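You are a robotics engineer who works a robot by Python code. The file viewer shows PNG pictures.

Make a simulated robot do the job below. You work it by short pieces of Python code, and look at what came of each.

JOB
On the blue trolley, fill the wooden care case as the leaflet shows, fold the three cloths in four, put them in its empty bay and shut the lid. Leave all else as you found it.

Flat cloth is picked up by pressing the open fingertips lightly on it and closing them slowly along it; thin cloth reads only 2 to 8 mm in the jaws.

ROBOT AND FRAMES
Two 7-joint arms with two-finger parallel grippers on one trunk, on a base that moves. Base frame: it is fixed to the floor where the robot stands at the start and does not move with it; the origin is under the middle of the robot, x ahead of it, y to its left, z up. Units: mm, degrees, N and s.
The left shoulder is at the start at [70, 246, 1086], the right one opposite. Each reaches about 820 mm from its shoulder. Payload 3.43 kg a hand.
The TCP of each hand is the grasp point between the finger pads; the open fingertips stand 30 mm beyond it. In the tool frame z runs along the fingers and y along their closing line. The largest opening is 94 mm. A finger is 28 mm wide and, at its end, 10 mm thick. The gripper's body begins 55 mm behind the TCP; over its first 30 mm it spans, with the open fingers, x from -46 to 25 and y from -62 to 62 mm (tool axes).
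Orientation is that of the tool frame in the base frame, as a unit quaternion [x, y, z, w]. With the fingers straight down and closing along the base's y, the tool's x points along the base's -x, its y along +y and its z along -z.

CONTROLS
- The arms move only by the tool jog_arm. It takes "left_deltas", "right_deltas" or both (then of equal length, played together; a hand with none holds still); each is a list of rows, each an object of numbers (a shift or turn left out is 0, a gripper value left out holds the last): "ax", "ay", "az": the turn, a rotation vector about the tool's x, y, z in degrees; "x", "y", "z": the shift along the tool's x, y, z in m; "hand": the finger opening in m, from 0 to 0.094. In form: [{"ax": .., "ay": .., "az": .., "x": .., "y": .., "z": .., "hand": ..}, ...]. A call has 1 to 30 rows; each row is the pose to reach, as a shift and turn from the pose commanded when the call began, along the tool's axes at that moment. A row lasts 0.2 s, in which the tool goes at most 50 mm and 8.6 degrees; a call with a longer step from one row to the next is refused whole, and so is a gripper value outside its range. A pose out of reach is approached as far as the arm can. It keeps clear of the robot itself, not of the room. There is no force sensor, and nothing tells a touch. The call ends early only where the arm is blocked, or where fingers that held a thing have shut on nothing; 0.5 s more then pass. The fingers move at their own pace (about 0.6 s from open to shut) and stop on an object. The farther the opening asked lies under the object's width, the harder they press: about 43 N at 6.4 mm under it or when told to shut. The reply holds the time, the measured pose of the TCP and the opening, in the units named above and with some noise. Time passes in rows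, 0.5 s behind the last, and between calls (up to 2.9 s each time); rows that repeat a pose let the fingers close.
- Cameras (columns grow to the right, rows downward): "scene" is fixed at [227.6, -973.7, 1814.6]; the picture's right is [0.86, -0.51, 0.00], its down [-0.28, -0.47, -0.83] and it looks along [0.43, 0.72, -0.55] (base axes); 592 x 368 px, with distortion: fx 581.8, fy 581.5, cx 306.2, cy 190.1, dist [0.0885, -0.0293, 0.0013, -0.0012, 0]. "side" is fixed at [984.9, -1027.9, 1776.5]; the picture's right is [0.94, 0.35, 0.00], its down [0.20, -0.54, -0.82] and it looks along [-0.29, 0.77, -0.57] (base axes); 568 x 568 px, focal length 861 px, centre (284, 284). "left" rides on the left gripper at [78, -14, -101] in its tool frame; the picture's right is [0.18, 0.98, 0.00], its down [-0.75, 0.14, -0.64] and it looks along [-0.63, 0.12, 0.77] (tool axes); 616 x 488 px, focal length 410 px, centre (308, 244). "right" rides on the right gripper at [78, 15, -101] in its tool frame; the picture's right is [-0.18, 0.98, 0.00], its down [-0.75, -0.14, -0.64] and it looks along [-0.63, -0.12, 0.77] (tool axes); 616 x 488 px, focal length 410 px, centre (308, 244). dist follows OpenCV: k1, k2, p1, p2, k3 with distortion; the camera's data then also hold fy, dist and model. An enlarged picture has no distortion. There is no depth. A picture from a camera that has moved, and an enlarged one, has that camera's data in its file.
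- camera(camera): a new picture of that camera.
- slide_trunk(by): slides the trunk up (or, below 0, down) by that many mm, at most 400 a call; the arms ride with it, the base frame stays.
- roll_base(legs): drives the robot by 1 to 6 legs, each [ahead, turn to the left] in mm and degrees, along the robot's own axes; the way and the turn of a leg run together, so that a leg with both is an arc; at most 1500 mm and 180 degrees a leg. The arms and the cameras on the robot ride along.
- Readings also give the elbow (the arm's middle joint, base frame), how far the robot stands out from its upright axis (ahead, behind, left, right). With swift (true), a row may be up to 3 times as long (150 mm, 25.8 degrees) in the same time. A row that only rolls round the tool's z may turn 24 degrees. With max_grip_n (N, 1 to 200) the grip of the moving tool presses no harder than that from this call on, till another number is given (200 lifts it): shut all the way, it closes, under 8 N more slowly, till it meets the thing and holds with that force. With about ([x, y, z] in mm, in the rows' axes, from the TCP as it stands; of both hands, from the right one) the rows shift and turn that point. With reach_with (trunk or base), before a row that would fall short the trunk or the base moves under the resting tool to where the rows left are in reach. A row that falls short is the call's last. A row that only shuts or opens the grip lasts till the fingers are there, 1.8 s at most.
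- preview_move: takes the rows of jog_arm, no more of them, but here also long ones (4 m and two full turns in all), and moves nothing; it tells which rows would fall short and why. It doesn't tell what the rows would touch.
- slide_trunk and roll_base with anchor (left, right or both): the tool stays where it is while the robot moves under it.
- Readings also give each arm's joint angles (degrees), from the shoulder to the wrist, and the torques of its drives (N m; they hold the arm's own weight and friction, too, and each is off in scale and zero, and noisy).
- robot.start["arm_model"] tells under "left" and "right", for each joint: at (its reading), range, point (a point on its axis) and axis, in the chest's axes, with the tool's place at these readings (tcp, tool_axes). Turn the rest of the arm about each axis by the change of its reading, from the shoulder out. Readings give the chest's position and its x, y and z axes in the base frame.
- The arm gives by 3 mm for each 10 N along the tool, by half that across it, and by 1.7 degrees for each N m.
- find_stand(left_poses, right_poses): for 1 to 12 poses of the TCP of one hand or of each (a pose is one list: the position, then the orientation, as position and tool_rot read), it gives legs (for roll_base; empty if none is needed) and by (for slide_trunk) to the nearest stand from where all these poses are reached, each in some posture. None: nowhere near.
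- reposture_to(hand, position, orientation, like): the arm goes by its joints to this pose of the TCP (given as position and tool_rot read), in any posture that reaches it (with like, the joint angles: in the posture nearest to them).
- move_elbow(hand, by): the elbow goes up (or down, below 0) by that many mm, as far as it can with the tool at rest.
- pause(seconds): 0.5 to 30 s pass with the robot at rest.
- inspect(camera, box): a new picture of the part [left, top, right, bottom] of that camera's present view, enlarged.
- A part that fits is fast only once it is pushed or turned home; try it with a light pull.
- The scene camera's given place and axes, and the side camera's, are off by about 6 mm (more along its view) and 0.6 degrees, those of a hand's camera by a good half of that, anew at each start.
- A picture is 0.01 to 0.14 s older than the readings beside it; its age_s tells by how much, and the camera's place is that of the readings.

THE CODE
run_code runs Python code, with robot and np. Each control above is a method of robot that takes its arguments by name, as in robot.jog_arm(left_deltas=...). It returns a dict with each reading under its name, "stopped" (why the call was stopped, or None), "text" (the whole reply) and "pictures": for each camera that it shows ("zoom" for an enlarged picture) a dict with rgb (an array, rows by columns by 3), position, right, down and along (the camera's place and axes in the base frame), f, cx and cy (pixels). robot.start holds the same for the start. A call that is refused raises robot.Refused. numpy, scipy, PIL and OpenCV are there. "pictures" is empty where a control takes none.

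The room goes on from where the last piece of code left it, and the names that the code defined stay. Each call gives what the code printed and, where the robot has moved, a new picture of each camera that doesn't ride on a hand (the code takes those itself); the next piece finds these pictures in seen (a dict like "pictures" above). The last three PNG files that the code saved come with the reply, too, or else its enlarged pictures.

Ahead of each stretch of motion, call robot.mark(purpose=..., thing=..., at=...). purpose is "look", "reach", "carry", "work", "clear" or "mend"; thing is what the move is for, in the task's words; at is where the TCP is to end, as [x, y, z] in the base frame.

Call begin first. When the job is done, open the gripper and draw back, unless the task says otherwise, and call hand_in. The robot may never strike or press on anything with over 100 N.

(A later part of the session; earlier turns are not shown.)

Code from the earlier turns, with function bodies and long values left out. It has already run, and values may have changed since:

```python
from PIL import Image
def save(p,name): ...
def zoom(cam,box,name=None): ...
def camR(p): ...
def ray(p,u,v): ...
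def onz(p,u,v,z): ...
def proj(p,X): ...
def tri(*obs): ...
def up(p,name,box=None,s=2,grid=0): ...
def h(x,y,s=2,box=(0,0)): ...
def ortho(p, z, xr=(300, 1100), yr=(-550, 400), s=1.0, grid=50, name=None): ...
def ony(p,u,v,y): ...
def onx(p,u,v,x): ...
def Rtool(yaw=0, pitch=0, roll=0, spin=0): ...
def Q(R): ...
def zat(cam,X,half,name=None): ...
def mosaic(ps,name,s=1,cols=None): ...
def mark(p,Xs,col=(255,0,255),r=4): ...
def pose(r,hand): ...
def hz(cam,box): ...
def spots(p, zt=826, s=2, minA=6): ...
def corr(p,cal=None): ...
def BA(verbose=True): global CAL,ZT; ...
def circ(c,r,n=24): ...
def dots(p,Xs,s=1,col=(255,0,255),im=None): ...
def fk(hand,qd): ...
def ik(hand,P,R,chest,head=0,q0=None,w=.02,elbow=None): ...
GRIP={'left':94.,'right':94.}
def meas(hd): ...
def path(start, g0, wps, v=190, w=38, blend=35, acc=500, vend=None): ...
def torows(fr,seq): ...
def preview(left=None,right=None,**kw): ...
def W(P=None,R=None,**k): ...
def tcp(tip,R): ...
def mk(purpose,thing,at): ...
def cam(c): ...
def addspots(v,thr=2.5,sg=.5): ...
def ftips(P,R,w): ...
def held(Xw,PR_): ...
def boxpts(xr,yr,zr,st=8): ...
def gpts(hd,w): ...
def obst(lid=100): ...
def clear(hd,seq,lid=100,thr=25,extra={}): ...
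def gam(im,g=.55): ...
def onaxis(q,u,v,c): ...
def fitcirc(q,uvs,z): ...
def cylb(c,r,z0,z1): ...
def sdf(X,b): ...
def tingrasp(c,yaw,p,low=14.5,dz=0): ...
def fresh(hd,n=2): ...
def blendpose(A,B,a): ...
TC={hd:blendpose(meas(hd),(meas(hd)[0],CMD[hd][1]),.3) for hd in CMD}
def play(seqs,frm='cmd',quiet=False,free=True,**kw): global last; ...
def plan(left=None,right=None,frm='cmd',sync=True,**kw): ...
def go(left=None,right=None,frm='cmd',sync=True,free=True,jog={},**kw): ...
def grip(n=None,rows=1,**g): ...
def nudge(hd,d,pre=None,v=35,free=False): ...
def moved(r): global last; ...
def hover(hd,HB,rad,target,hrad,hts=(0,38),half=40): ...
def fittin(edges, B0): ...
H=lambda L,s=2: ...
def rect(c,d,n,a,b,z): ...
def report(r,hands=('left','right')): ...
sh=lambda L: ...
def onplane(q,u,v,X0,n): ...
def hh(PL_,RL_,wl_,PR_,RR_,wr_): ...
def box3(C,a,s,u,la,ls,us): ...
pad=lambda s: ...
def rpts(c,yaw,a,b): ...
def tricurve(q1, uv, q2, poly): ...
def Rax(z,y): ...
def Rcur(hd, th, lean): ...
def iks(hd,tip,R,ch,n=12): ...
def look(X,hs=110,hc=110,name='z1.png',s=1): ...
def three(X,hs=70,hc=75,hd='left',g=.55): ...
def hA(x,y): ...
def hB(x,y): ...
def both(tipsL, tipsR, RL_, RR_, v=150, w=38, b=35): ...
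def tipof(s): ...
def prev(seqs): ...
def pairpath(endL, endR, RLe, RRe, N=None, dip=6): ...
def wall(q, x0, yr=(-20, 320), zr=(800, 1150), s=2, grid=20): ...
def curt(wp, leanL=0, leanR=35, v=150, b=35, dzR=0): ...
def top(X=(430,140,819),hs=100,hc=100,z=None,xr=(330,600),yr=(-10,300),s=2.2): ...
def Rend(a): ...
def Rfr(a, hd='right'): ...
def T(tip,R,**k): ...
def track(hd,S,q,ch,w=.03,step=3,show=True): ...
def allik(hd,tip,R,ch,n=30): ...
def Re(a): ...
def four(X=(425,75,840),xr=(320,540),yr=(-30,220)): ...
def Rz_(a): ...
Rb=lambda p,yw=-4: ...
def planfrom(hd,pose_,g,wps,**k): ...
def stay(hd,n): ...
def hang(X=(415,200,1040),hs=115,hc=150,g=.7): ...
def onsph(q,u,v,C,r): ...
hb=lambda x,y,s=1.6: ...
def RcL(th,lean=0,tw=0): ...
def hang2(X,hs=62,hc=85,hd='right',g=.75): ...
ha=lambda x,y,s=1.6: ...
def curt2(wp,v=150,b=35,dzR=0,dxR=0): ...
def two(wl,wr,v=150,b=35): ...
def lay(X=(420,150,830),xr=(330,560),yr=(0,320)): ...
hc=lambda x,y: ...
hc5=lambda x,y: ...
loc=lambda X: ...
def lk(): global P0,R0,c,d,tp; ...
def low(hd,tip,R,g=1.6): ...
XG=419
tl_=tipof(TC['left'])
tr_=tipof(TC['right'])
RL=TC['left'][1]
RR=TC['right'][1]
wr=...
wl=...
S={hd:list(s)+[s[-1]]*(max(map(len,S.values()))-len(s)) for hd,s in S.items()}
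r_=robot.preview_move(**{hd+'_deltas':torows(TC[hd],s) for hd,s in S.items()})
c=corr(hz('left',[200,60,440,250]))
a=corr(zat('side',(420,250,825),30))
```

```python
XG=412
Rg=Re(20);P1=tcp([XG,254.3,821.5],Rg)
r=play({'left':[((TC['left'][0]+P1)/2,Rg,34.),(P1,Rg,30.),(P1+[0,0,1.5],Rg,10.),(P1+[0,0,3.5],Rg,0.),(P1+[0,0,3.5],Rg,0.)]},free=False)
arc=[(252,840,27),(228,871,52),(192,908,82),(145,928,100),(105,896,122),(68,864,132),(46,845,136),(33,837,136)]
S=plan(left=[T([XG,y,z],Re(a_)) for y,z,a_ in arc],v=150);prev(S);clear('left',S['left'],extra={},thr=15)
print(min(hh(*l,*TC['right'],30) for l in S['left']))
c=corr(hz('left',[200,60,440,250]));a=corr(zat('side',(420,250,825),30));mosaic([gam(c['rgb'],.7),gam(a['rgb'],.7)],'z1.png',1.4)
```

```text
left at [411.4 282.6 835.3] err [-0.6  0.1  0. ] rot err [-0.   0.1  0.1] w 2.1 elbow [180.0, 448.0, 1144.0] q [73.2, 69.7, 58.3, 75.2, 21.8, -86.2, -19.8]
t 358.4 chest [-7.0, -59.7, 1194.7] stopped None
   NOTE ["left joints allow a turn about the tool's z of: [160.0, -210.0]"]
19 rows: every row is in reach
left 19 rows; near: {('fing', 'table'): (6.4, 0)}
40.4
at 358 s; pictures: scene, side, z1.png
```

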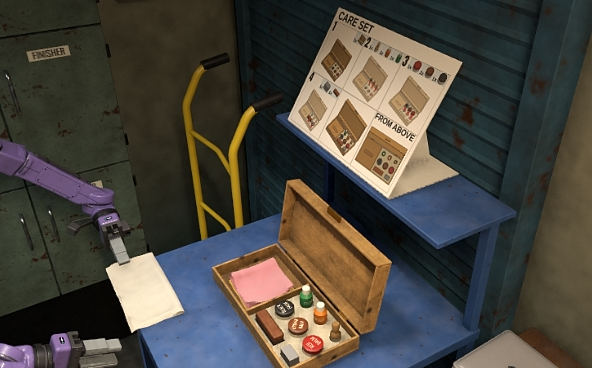

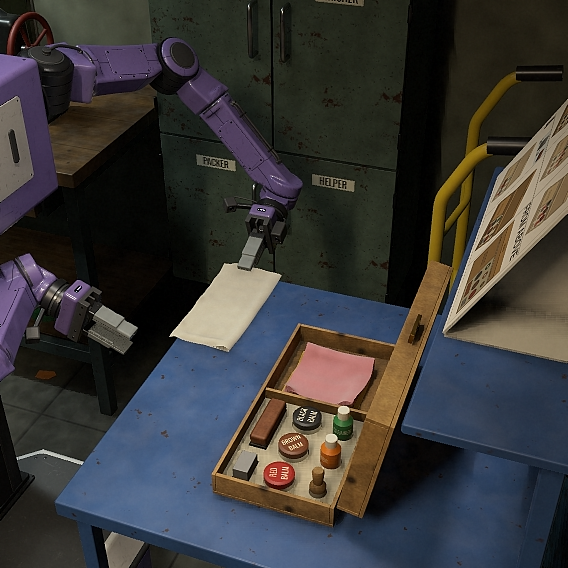

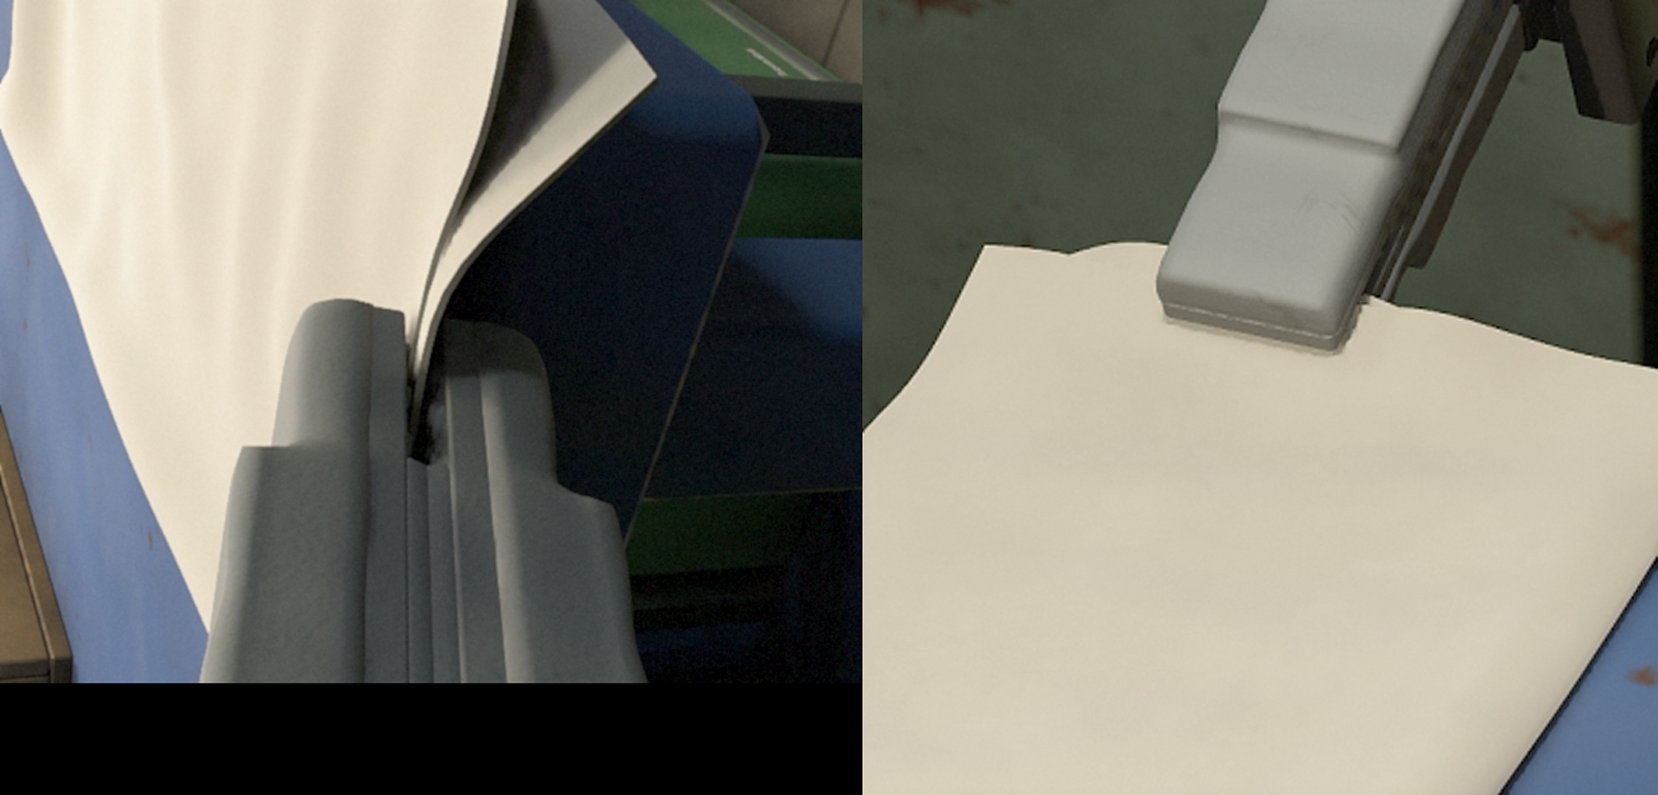

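```python
mk('work','fold the white cloth in four',S['left'][-1][0])
r=play(S)
a,b,c,d=four((425,75,835))
```

```text
left at [411.6  11.3 858.1] err [-0.4 -0.1  0.3] rot err [-0.1  0.  -0.1] w 2.1 elbow [344.0, 112.0, 1219.0] q [99.4, -10.5, 43.9, 82.6, -40.0, -110.5, 119.1]
t 362.7 chest [-6.9, -59.9, 1193.9] stopped None
   NOTE ["left joints allow a turn about the tool's z of: [320.0, -60.0]"]
at 363 s; pictures: scene, side, z1.png, z2.png, z3.png
```

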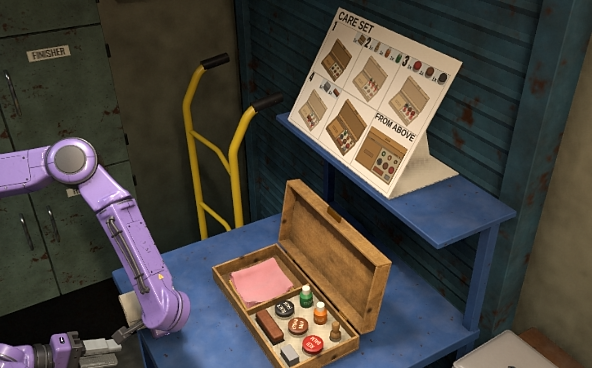

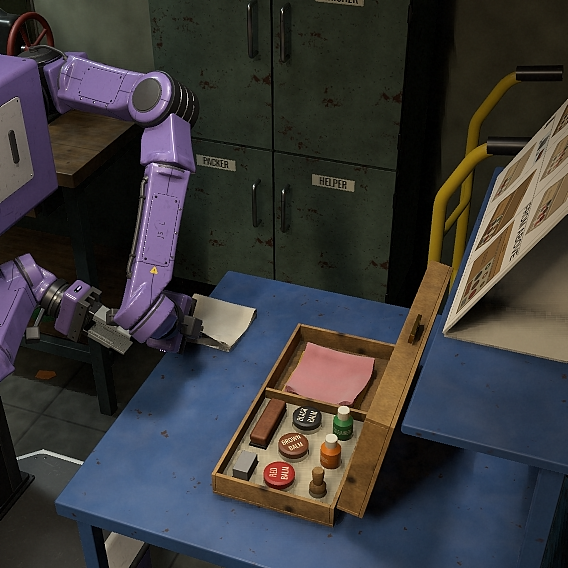

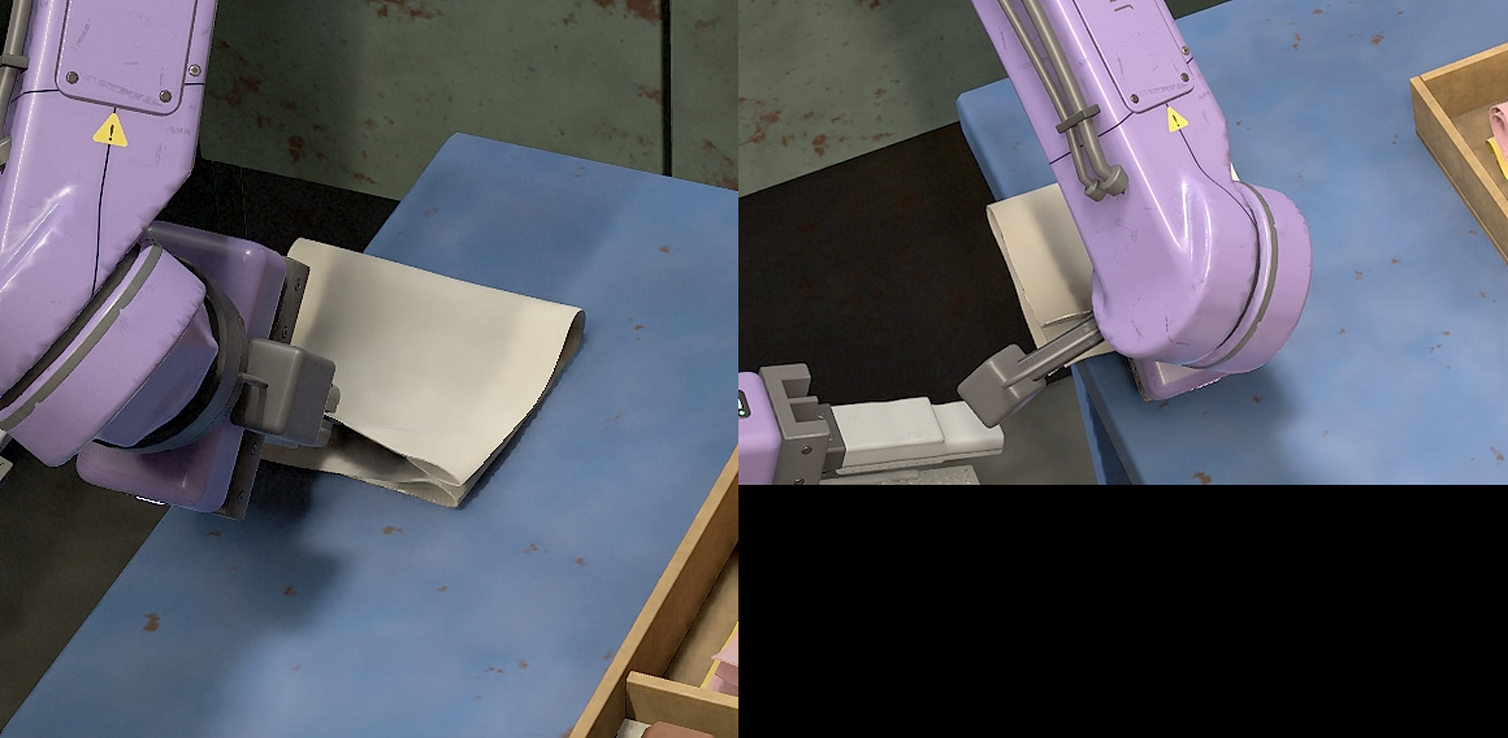

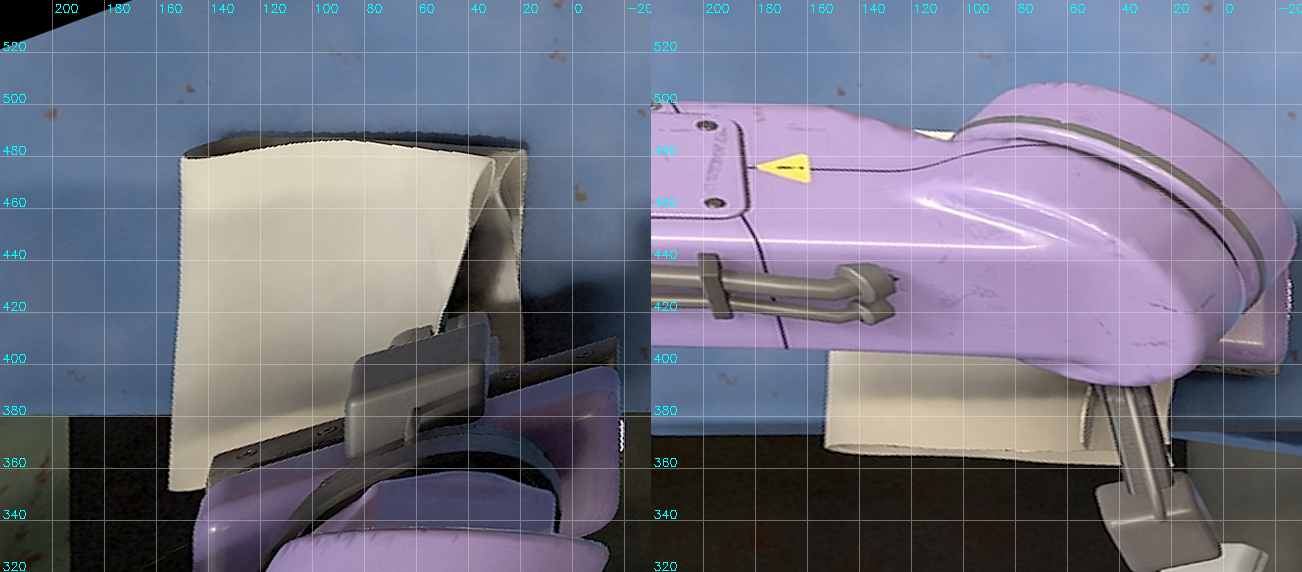

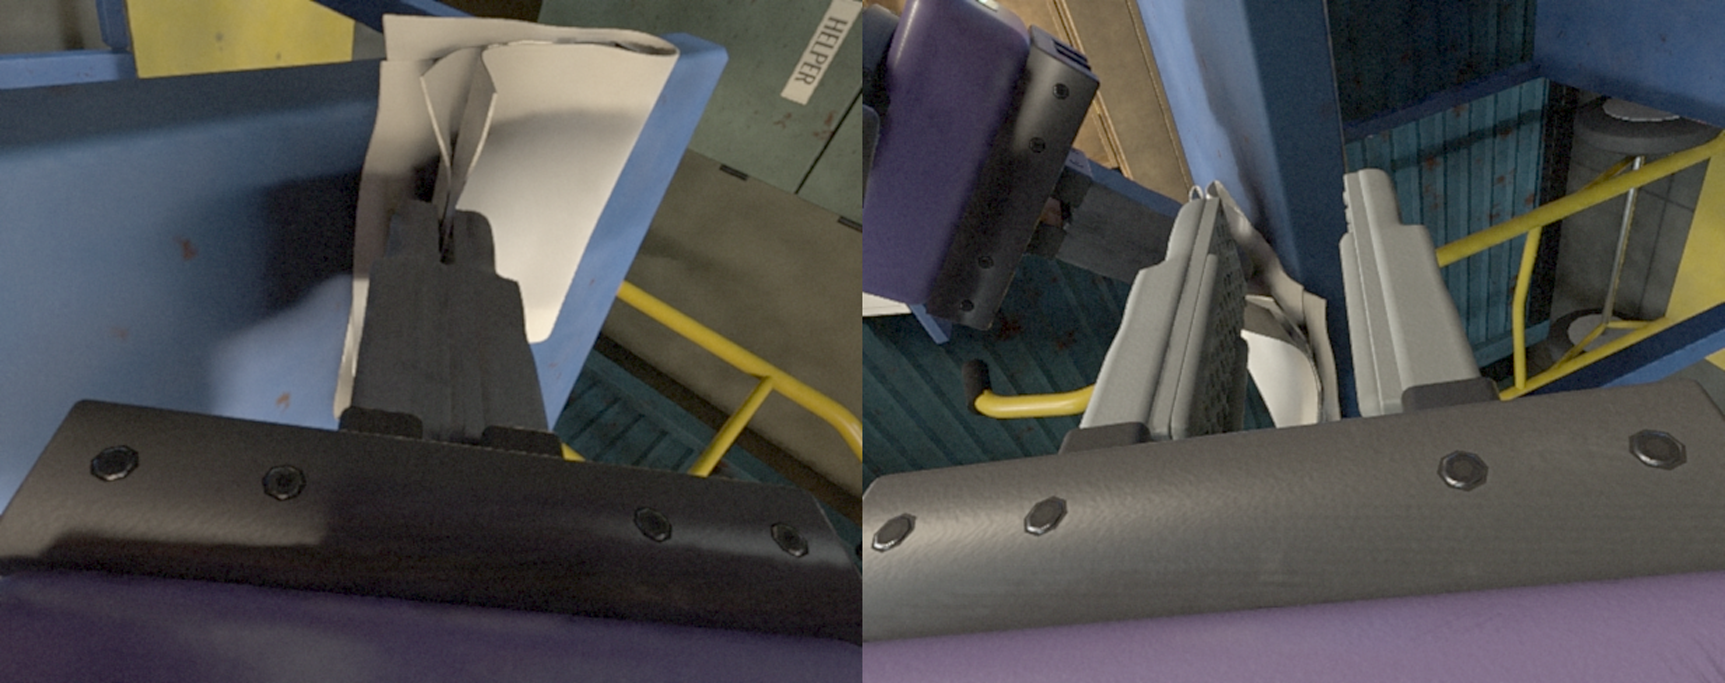

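```python
c=corr(hz('left',[250,0,430,143]));d=corr(hz('right',[210,110,370,310]));mosaic([gam(c['rgb'],.7),gam(d['rgb'],.7)],'z1.png',1.5)
b=corr(zat('scene',(385,45,835),24));a=corr(zat('side',(450,35,830),28));mosaic([gam(a['rgb'],.7),gam(b['rgb'],.8)],'z2.png',1.5)
```

```text
at 363 s; pictures: z1.png, z2.png
```

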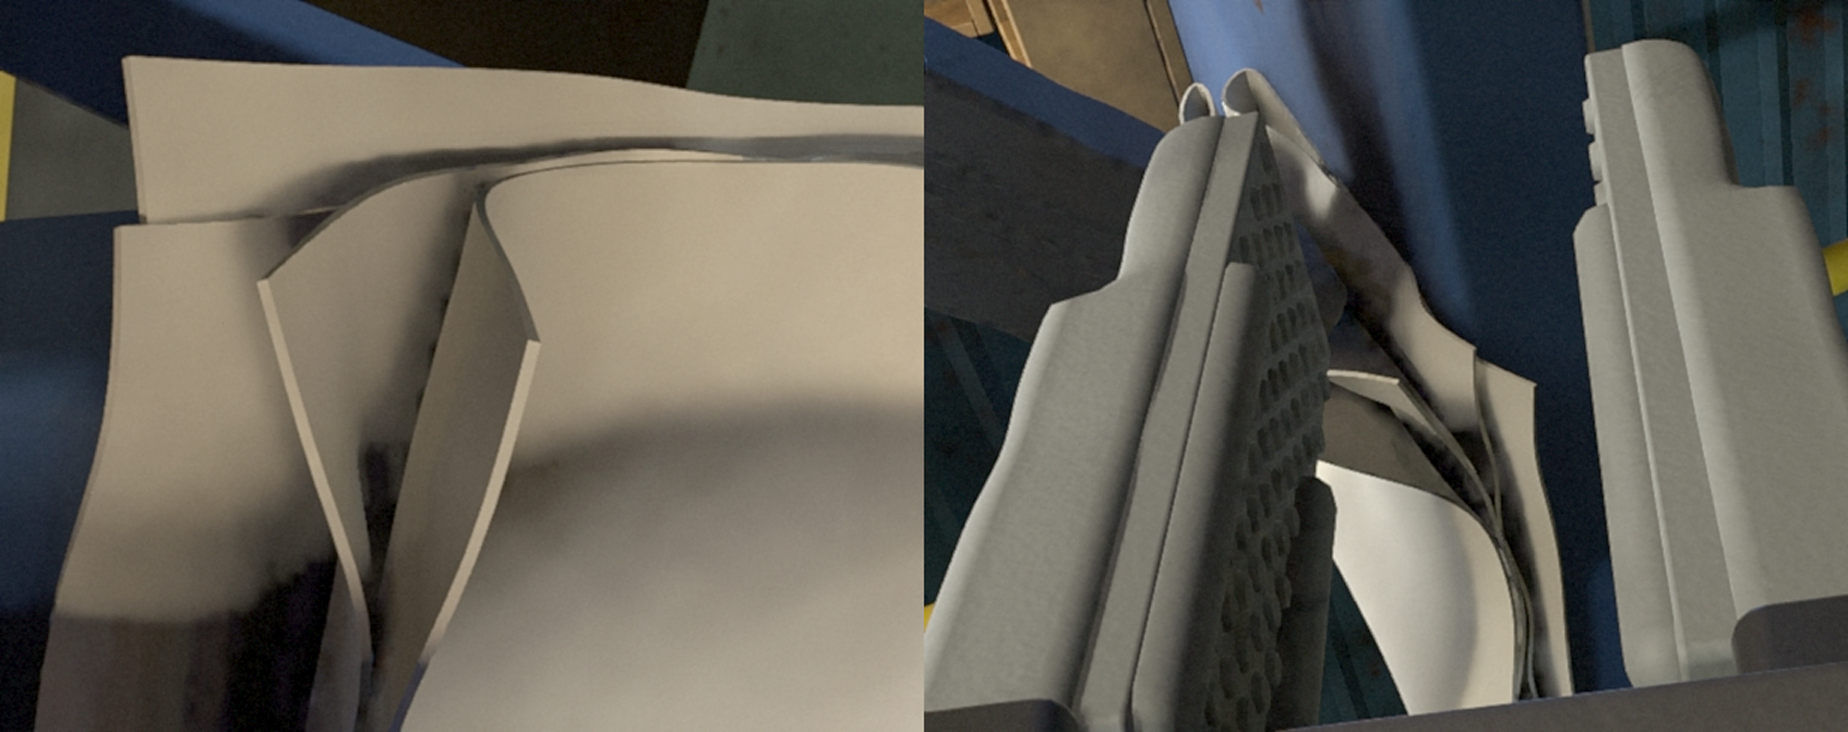

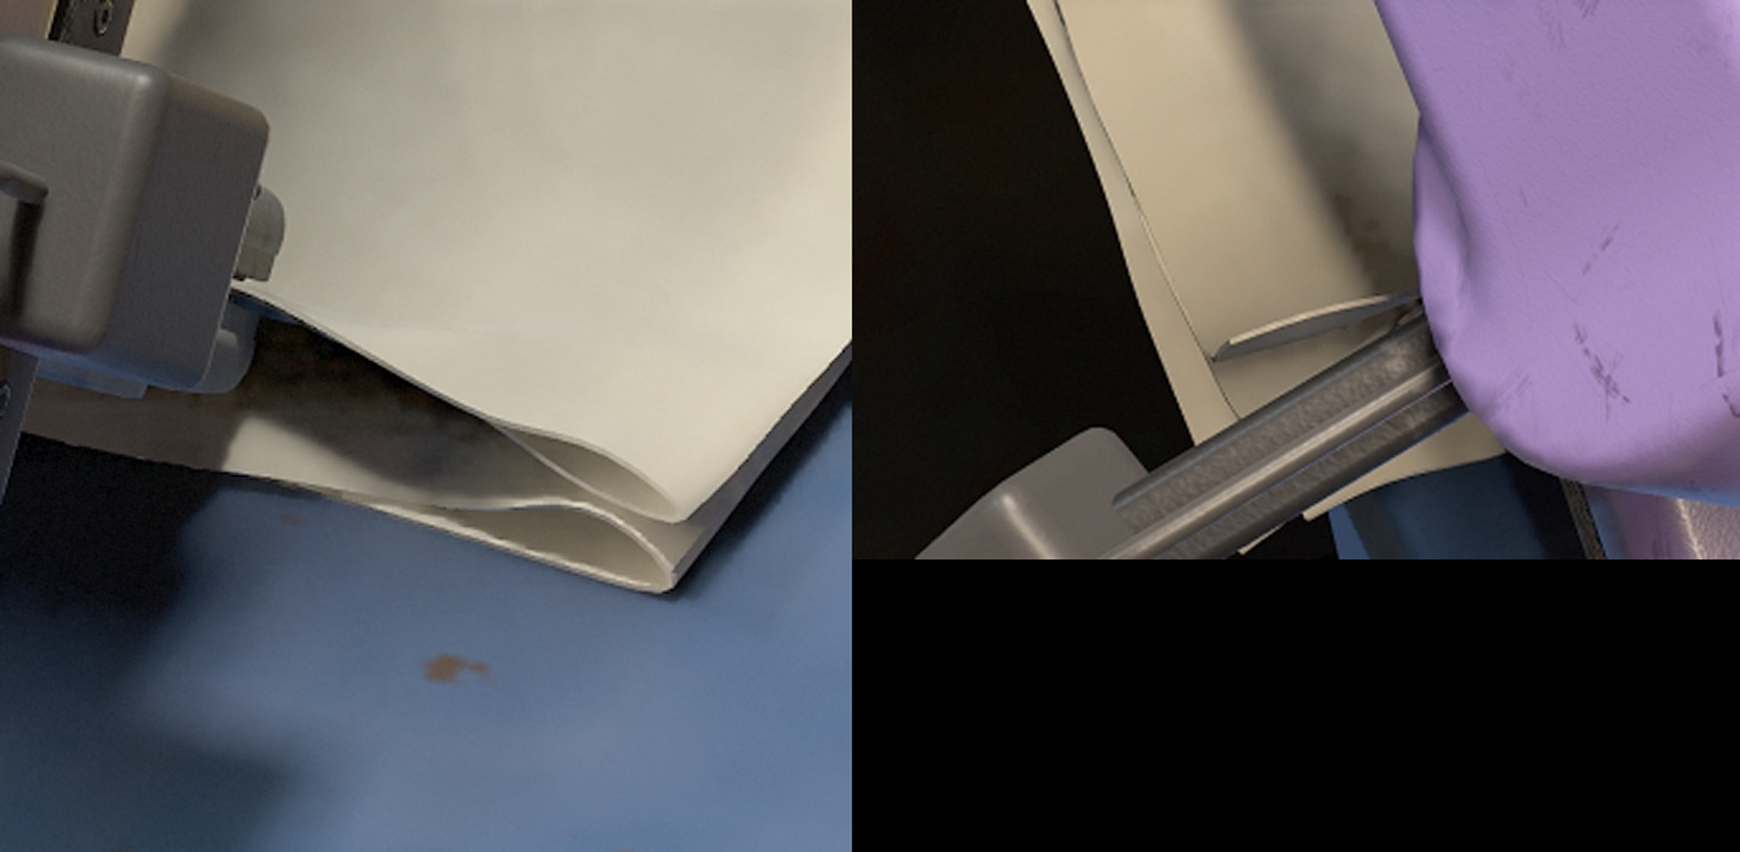

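```python
Rq=Re(141)
wl=[T([XG,31,833.5],Rq,g=0,v=30,b=0),T([XG,30,835],Rq,g=11,v=10,b=0),T([XG,4,843],Rq,g=11,v=60,b=8),T([XG,0,900],Re(128),g=11),T([405,130,985],Re(100),g=11),T([400,270,1000],Re(82),g=11)]
SL=plan(left=wl)['left'];print(len(SL),[round(s[2]) for s in SL],[tipof(s).round().tolist() for s in SL[:9]])
yc=80
SR=plan(right=[T([340,yc,828],Rfr(22),g=32,v=130)])['right']
k=len(SL)-len(SR);SR=[(*TC['right'],GRIP['right'])]*k+list(SR)
S={'left':SL,'right':SR};prev(S)
for hd in S: clear(hd,S[hd],extra={},thr=15)
print([round(hh(*l,*r_)) for l,r_ in zip(SL,SR)])
```

```text
16 [0, 7, 11, 11, 11, 11, 11, 11, 11, 11, 11, 11, 11, 11, 11, 11] [[412.0, 32.0, 834.0], [412.0, 30.0, 835.0], [412.0, 23.0, 837.0], [412.0, 11.0, 841.0], [412.0, 4.0, 851.0], [412.0, 2.0, 880.0], [411.0, 14.0, 907.0], [410.0, 42.0, 926.0], [408.0, 71.0, 945.0]]
16 rows: every row is in reach
left 16 rows; near: {('fing', 'table'): (4.5, 1)}
right 16 rows; near: {}
[41, 42, 49, 59, 67, 72, 82, 102, 128, 157, 180, 191, 196, 202, 205, 205]
at 363 s; pictures: scene, side
```

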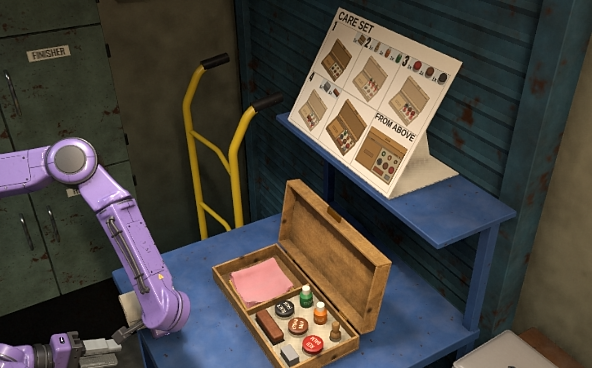

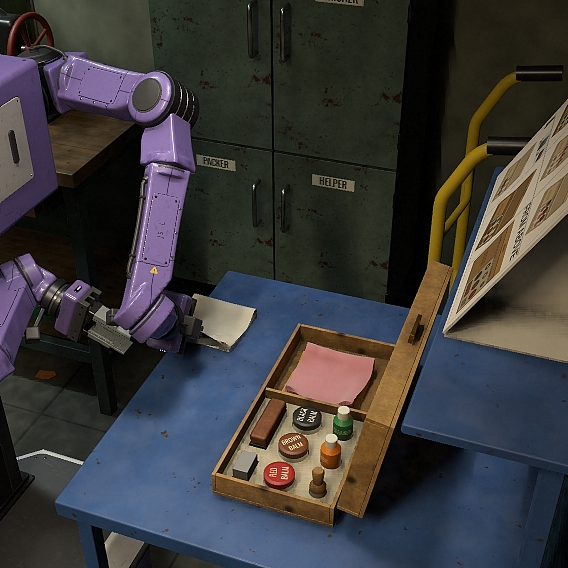

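```python
first=[(tcp([XG,31.5,834.5],Rq),Rq,0.),(tcp([XG,30,836.5],Rq),Rq,12.),(tcp([XG,29,837.5],Rq),Rq,12.)]
rest=planfrom('left',(first[-1][0],Rq),12.,[T([XG,4,844],Rq,g=12,v=60,b=8),T([XG,0,900],Re(128),g=12),T([405,130,985],Re(100),g=12),T([400,270,1000],Re(82),g=12)])
rest=rest['left'] if isinstance(rest,dict) else rest
SL=first+list(rest);SR=plan(right=[T([340,yc,828],Rfr(22),g=32,v=130)])['right'];SR=[(*TC['right'],GRIP['right'])]*(len(SL)-len(SR))+list(SR)
print(len(SL),min(hh(*l,*r_) for l,r_ in zip(SL,SR)),[tipof(s).round().tolist() for s in SL[:8]])
mk('clear','white cloth',SL[-1][0])
r=play({'left':SL,'right':SR})
a,b,c,d=four((425,75,835))
```

```text
17 40.6 [[412.0, 32.0, 834.0], [412.0, 30.0, 836.0], [412.0, 29.0, 838.0], [412.0, 21.0, 840.0], [412.0, 10.0, 843.0], [412.0, 3.0, 855.0], [412.0, 3.0, 884.0], [411.0, 17.0, 910.0]]
left at [ 399.7  274.1 1030. ] err [-0.3 -0.1  0.3] rot err [ 0.1 -0.  -0.1] w 12.1 elbow [112.0, 473.0, 1206.0] q [120.3, 86.1, 63.1, 122.3, -46.7, -105.6, 69.2]
right at [312.1  80.1 839.8] err [-0.1  0.1  0.6] rot err [-0.1  0.   0. ] w 31.6 elbow [245.0, -229.0, 982.0] q [43.2, -10.2, 67.2, 89.8, -147.7, -137.8, 69.5]
t 366.7 chest [-6.8, -60.1, 1194.0] stopped None
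   NOTE ["left joints allow a turn about the tool's z of: [240.0, -100.0]", "right joints allow a turn about the tool's z of: [110.0, -90.0]"]
at 367 s; pictures: scene, side, z1.png, z2.png, z3.png
```

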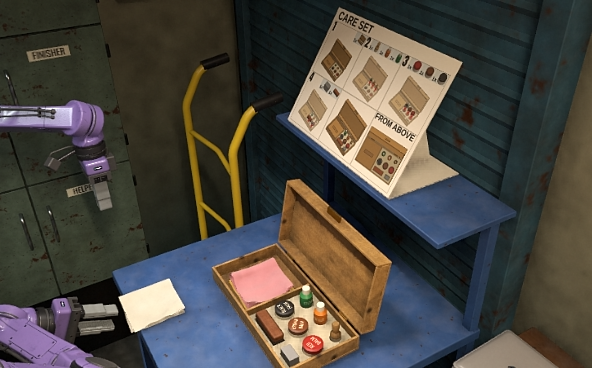

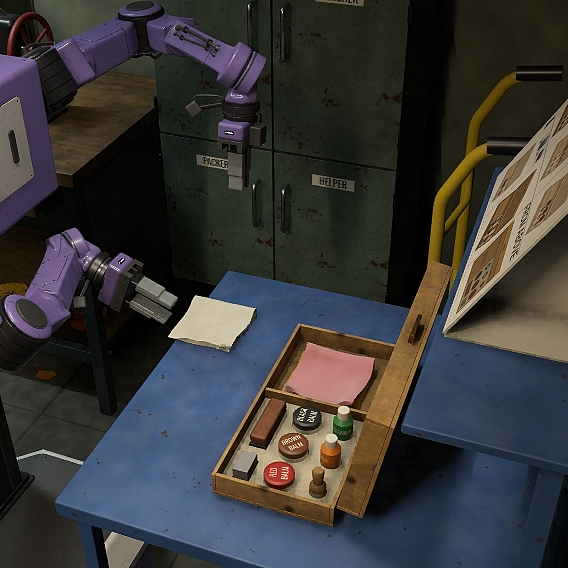

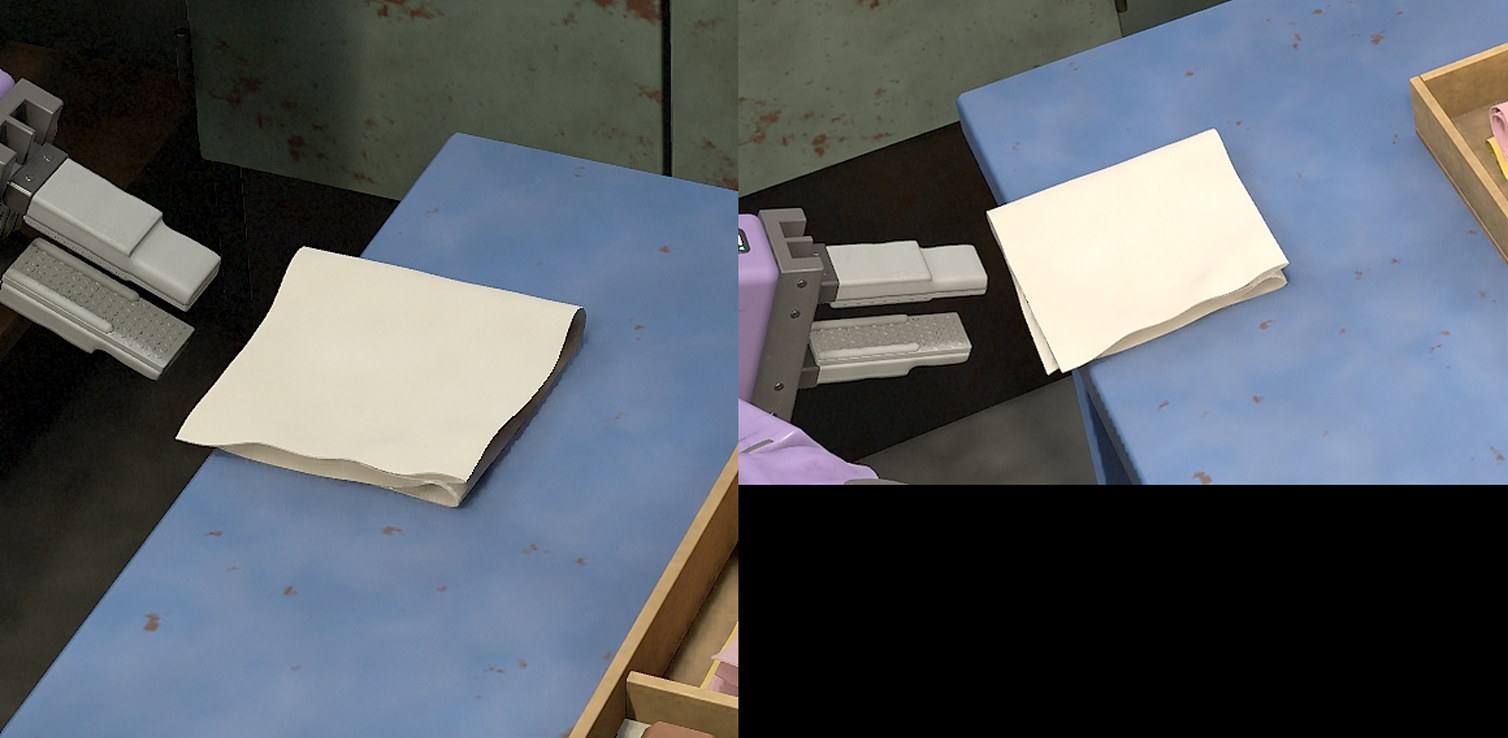

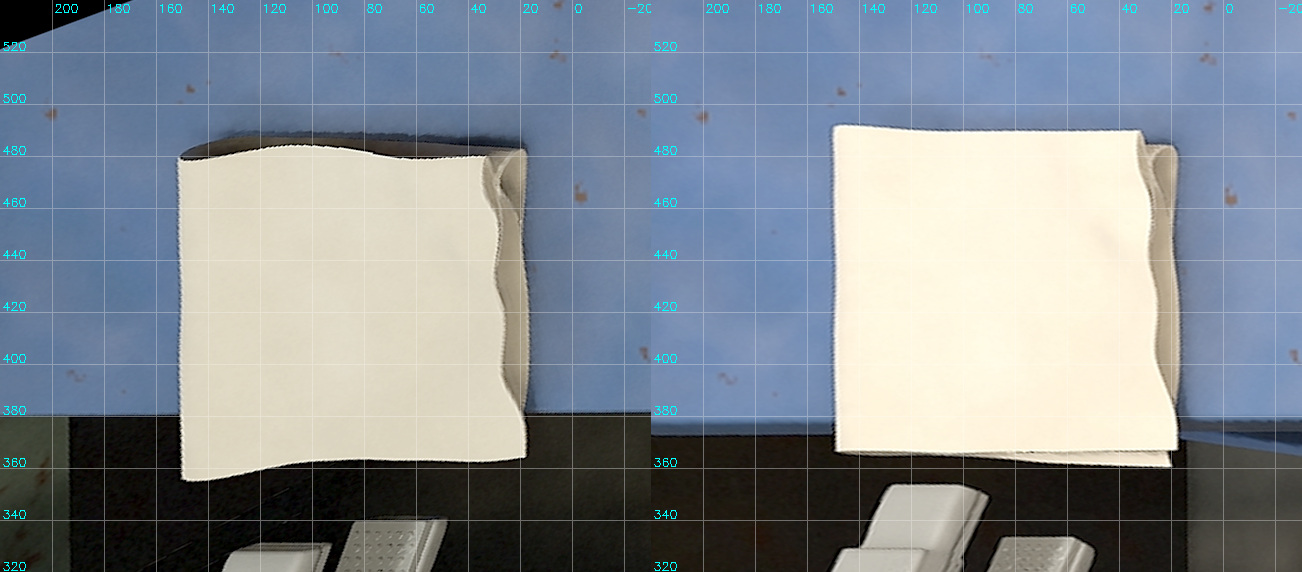

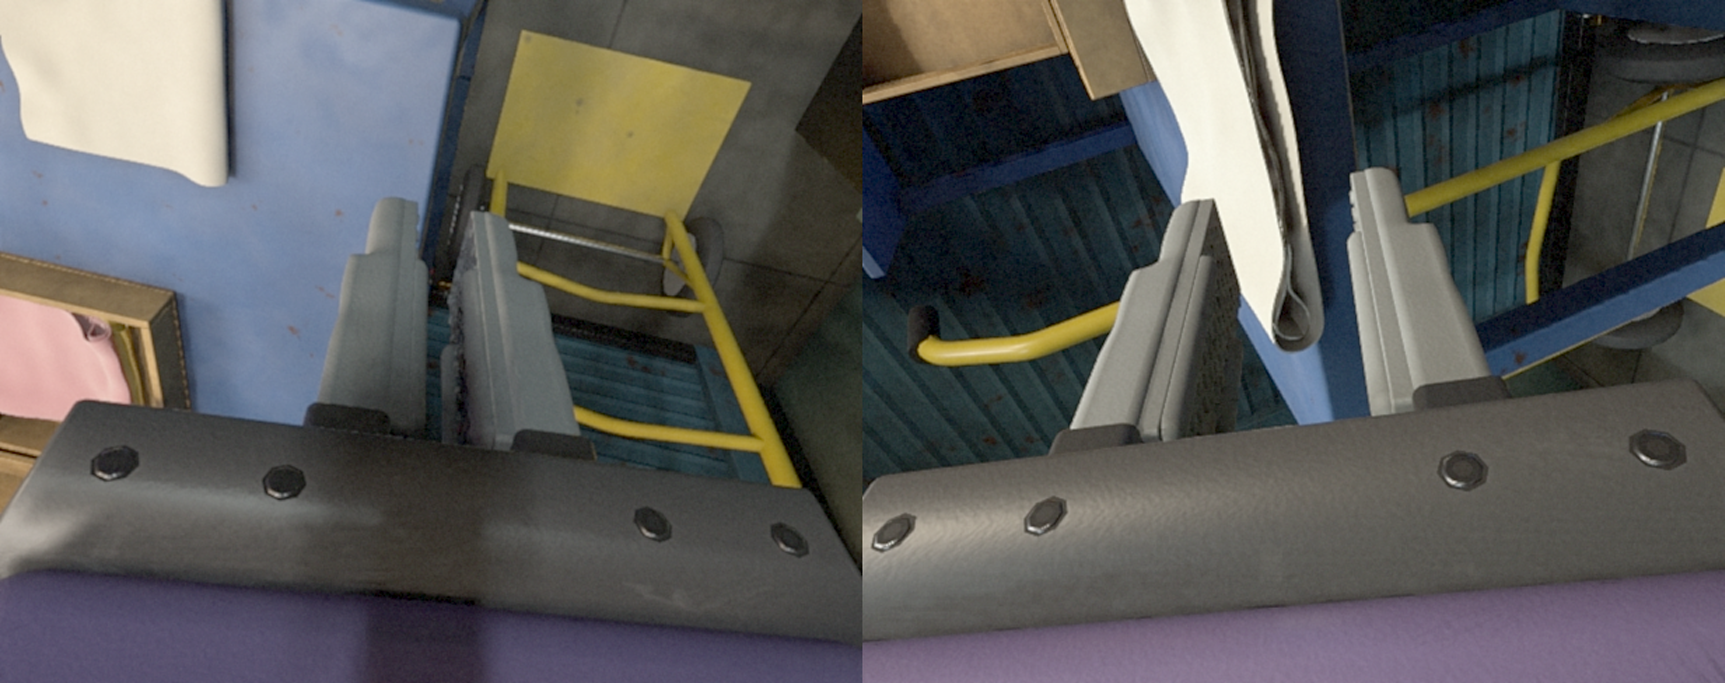

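```python
yc=75
mk('reach','folded white cloth',tcp([377.5,yc,823],Rfr(22)))
r=go(right=[T([377.5,yc,823],Rfr(22),g=32,v=70)],free=False)
d=corr(hz('right',[190,40,430,230]));b=corr(zat('scene',(385,75,828),26));mosaic([gam(d['rgb'],.9),gam(b['rgb'],.9)],'z1.png',1.4)
```

```text
right at [349.8  74.8 833.6] err [ 0.1 -0.2 -0.6] rot err [-0.1  0.   0. ] w 31.6 elbow [267.0, -233.0, 1001.0] q [49.1, -9.4, 66.2, 88.0, -146.8, -130.4, 67.8]
t 367.9 chest [-6.7, -59.7, 1193.9] stopped None
   NOTE ["right joints allow a turn about the tool's z of: [110.0, -100.0]"]
at 368 s; pictures: scene, side, z1.png
```

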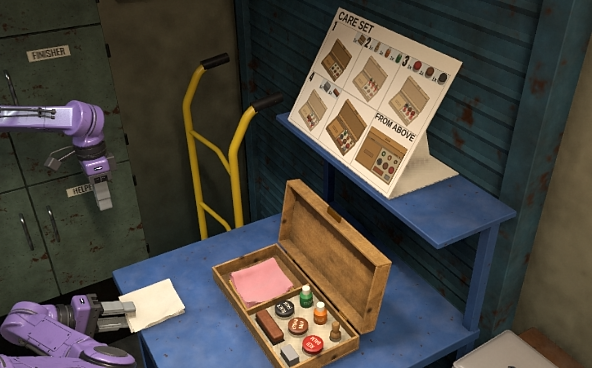

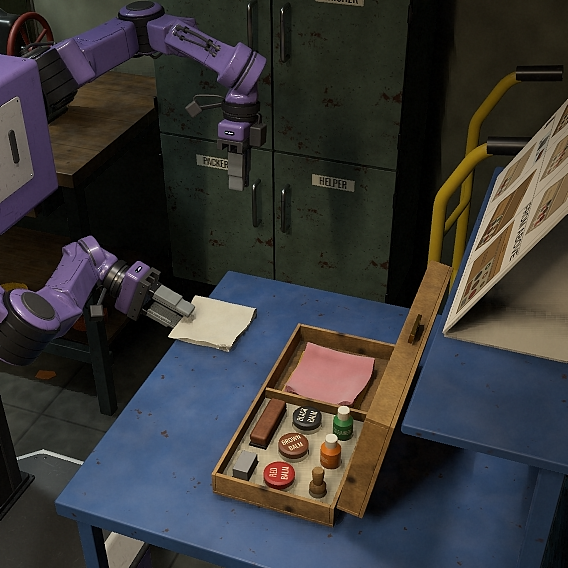

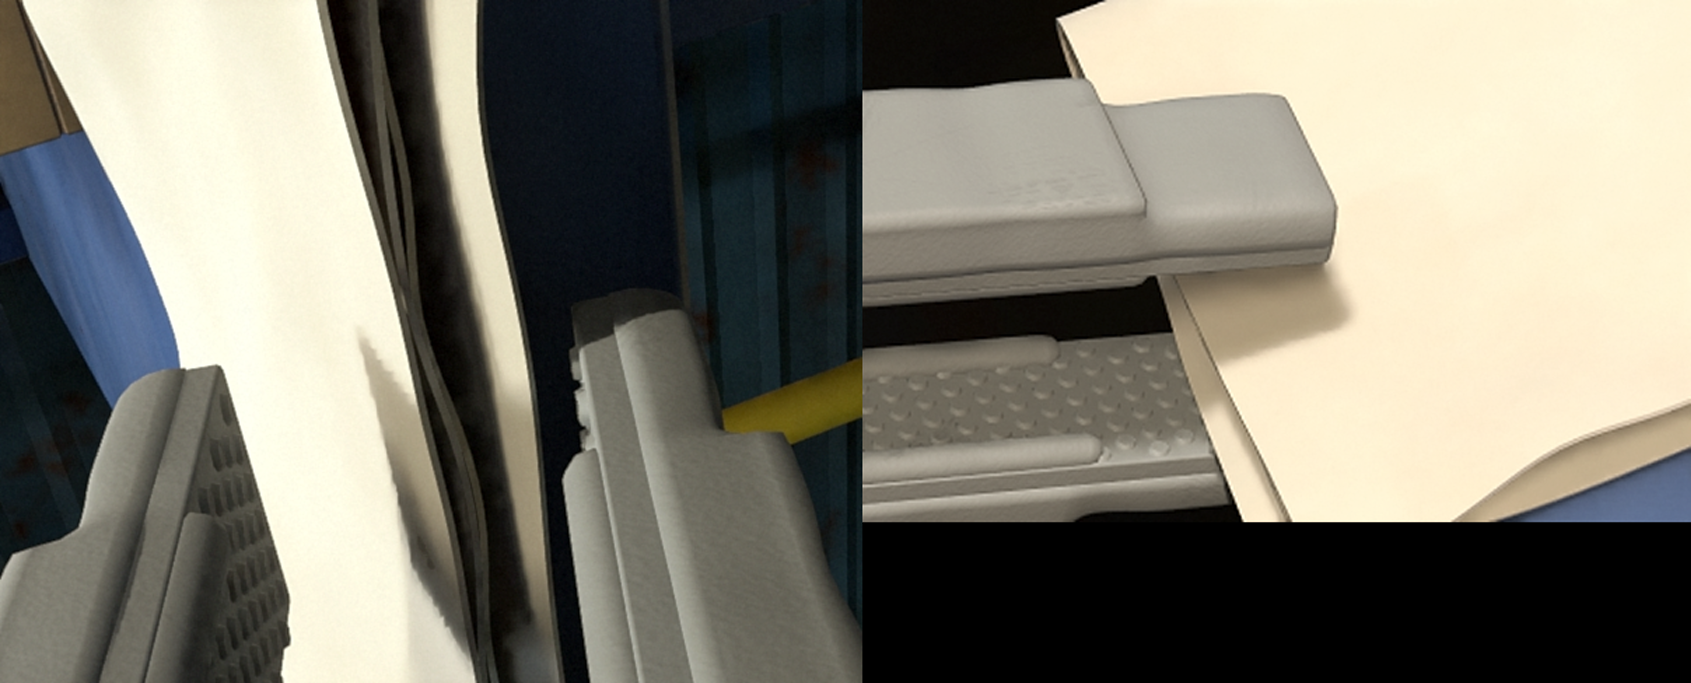

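```python
Rg=Rfr(22);P1=TC['right'][0]
r=play({'right':[(P1+[.5,0,2],Rg,14.),(P1+[2,0,6],Rg,0.),(P1+[2,0,6],Rg,0.)]},free=False)
d=corr(hz('right',[190,40,430,230]));a=corr(zat('side',(675,0,845),62));b=corr(zat('scene',(675,0,845),55))
mosaic([gam(d['rgb'],.9),gam(a['rgb'],.8)],'z1.png',1.4)
Image.fromarray(np.hstack([gam(ortho(q_,841,(570,790),(-110,110),3,grid=20),.8) for q_ in(a,b)])).save('z2.png')
ta=corr(zat('side',(820,-93,1040),26));tb=corr(zat('scene',(820,-93,1040),24));mosaic([gam(ta['rgb'],.6),gam(tb['rgb'],.8)],'z3.png',1.5)
```

```text
right at [351.6  75.2 840. ] err [-0.1  0.2 -0.2] rot err [-0.1  0.1  0. ] w 3.1 elbow [271.0, -233.0, 1006.0] q [50.4, -9.5, 66.3, 88.9, -145.0, -131.2, 68.4]
t 368.8 chest [-6.8, -59.7, 1193.9] stopped None
   NOTE ["right joints allow a turn about the tool's z of: [110.0, -100.0]"]
at 369 s; pictures: scene, side, z1.png, z2.png, z3.png
```

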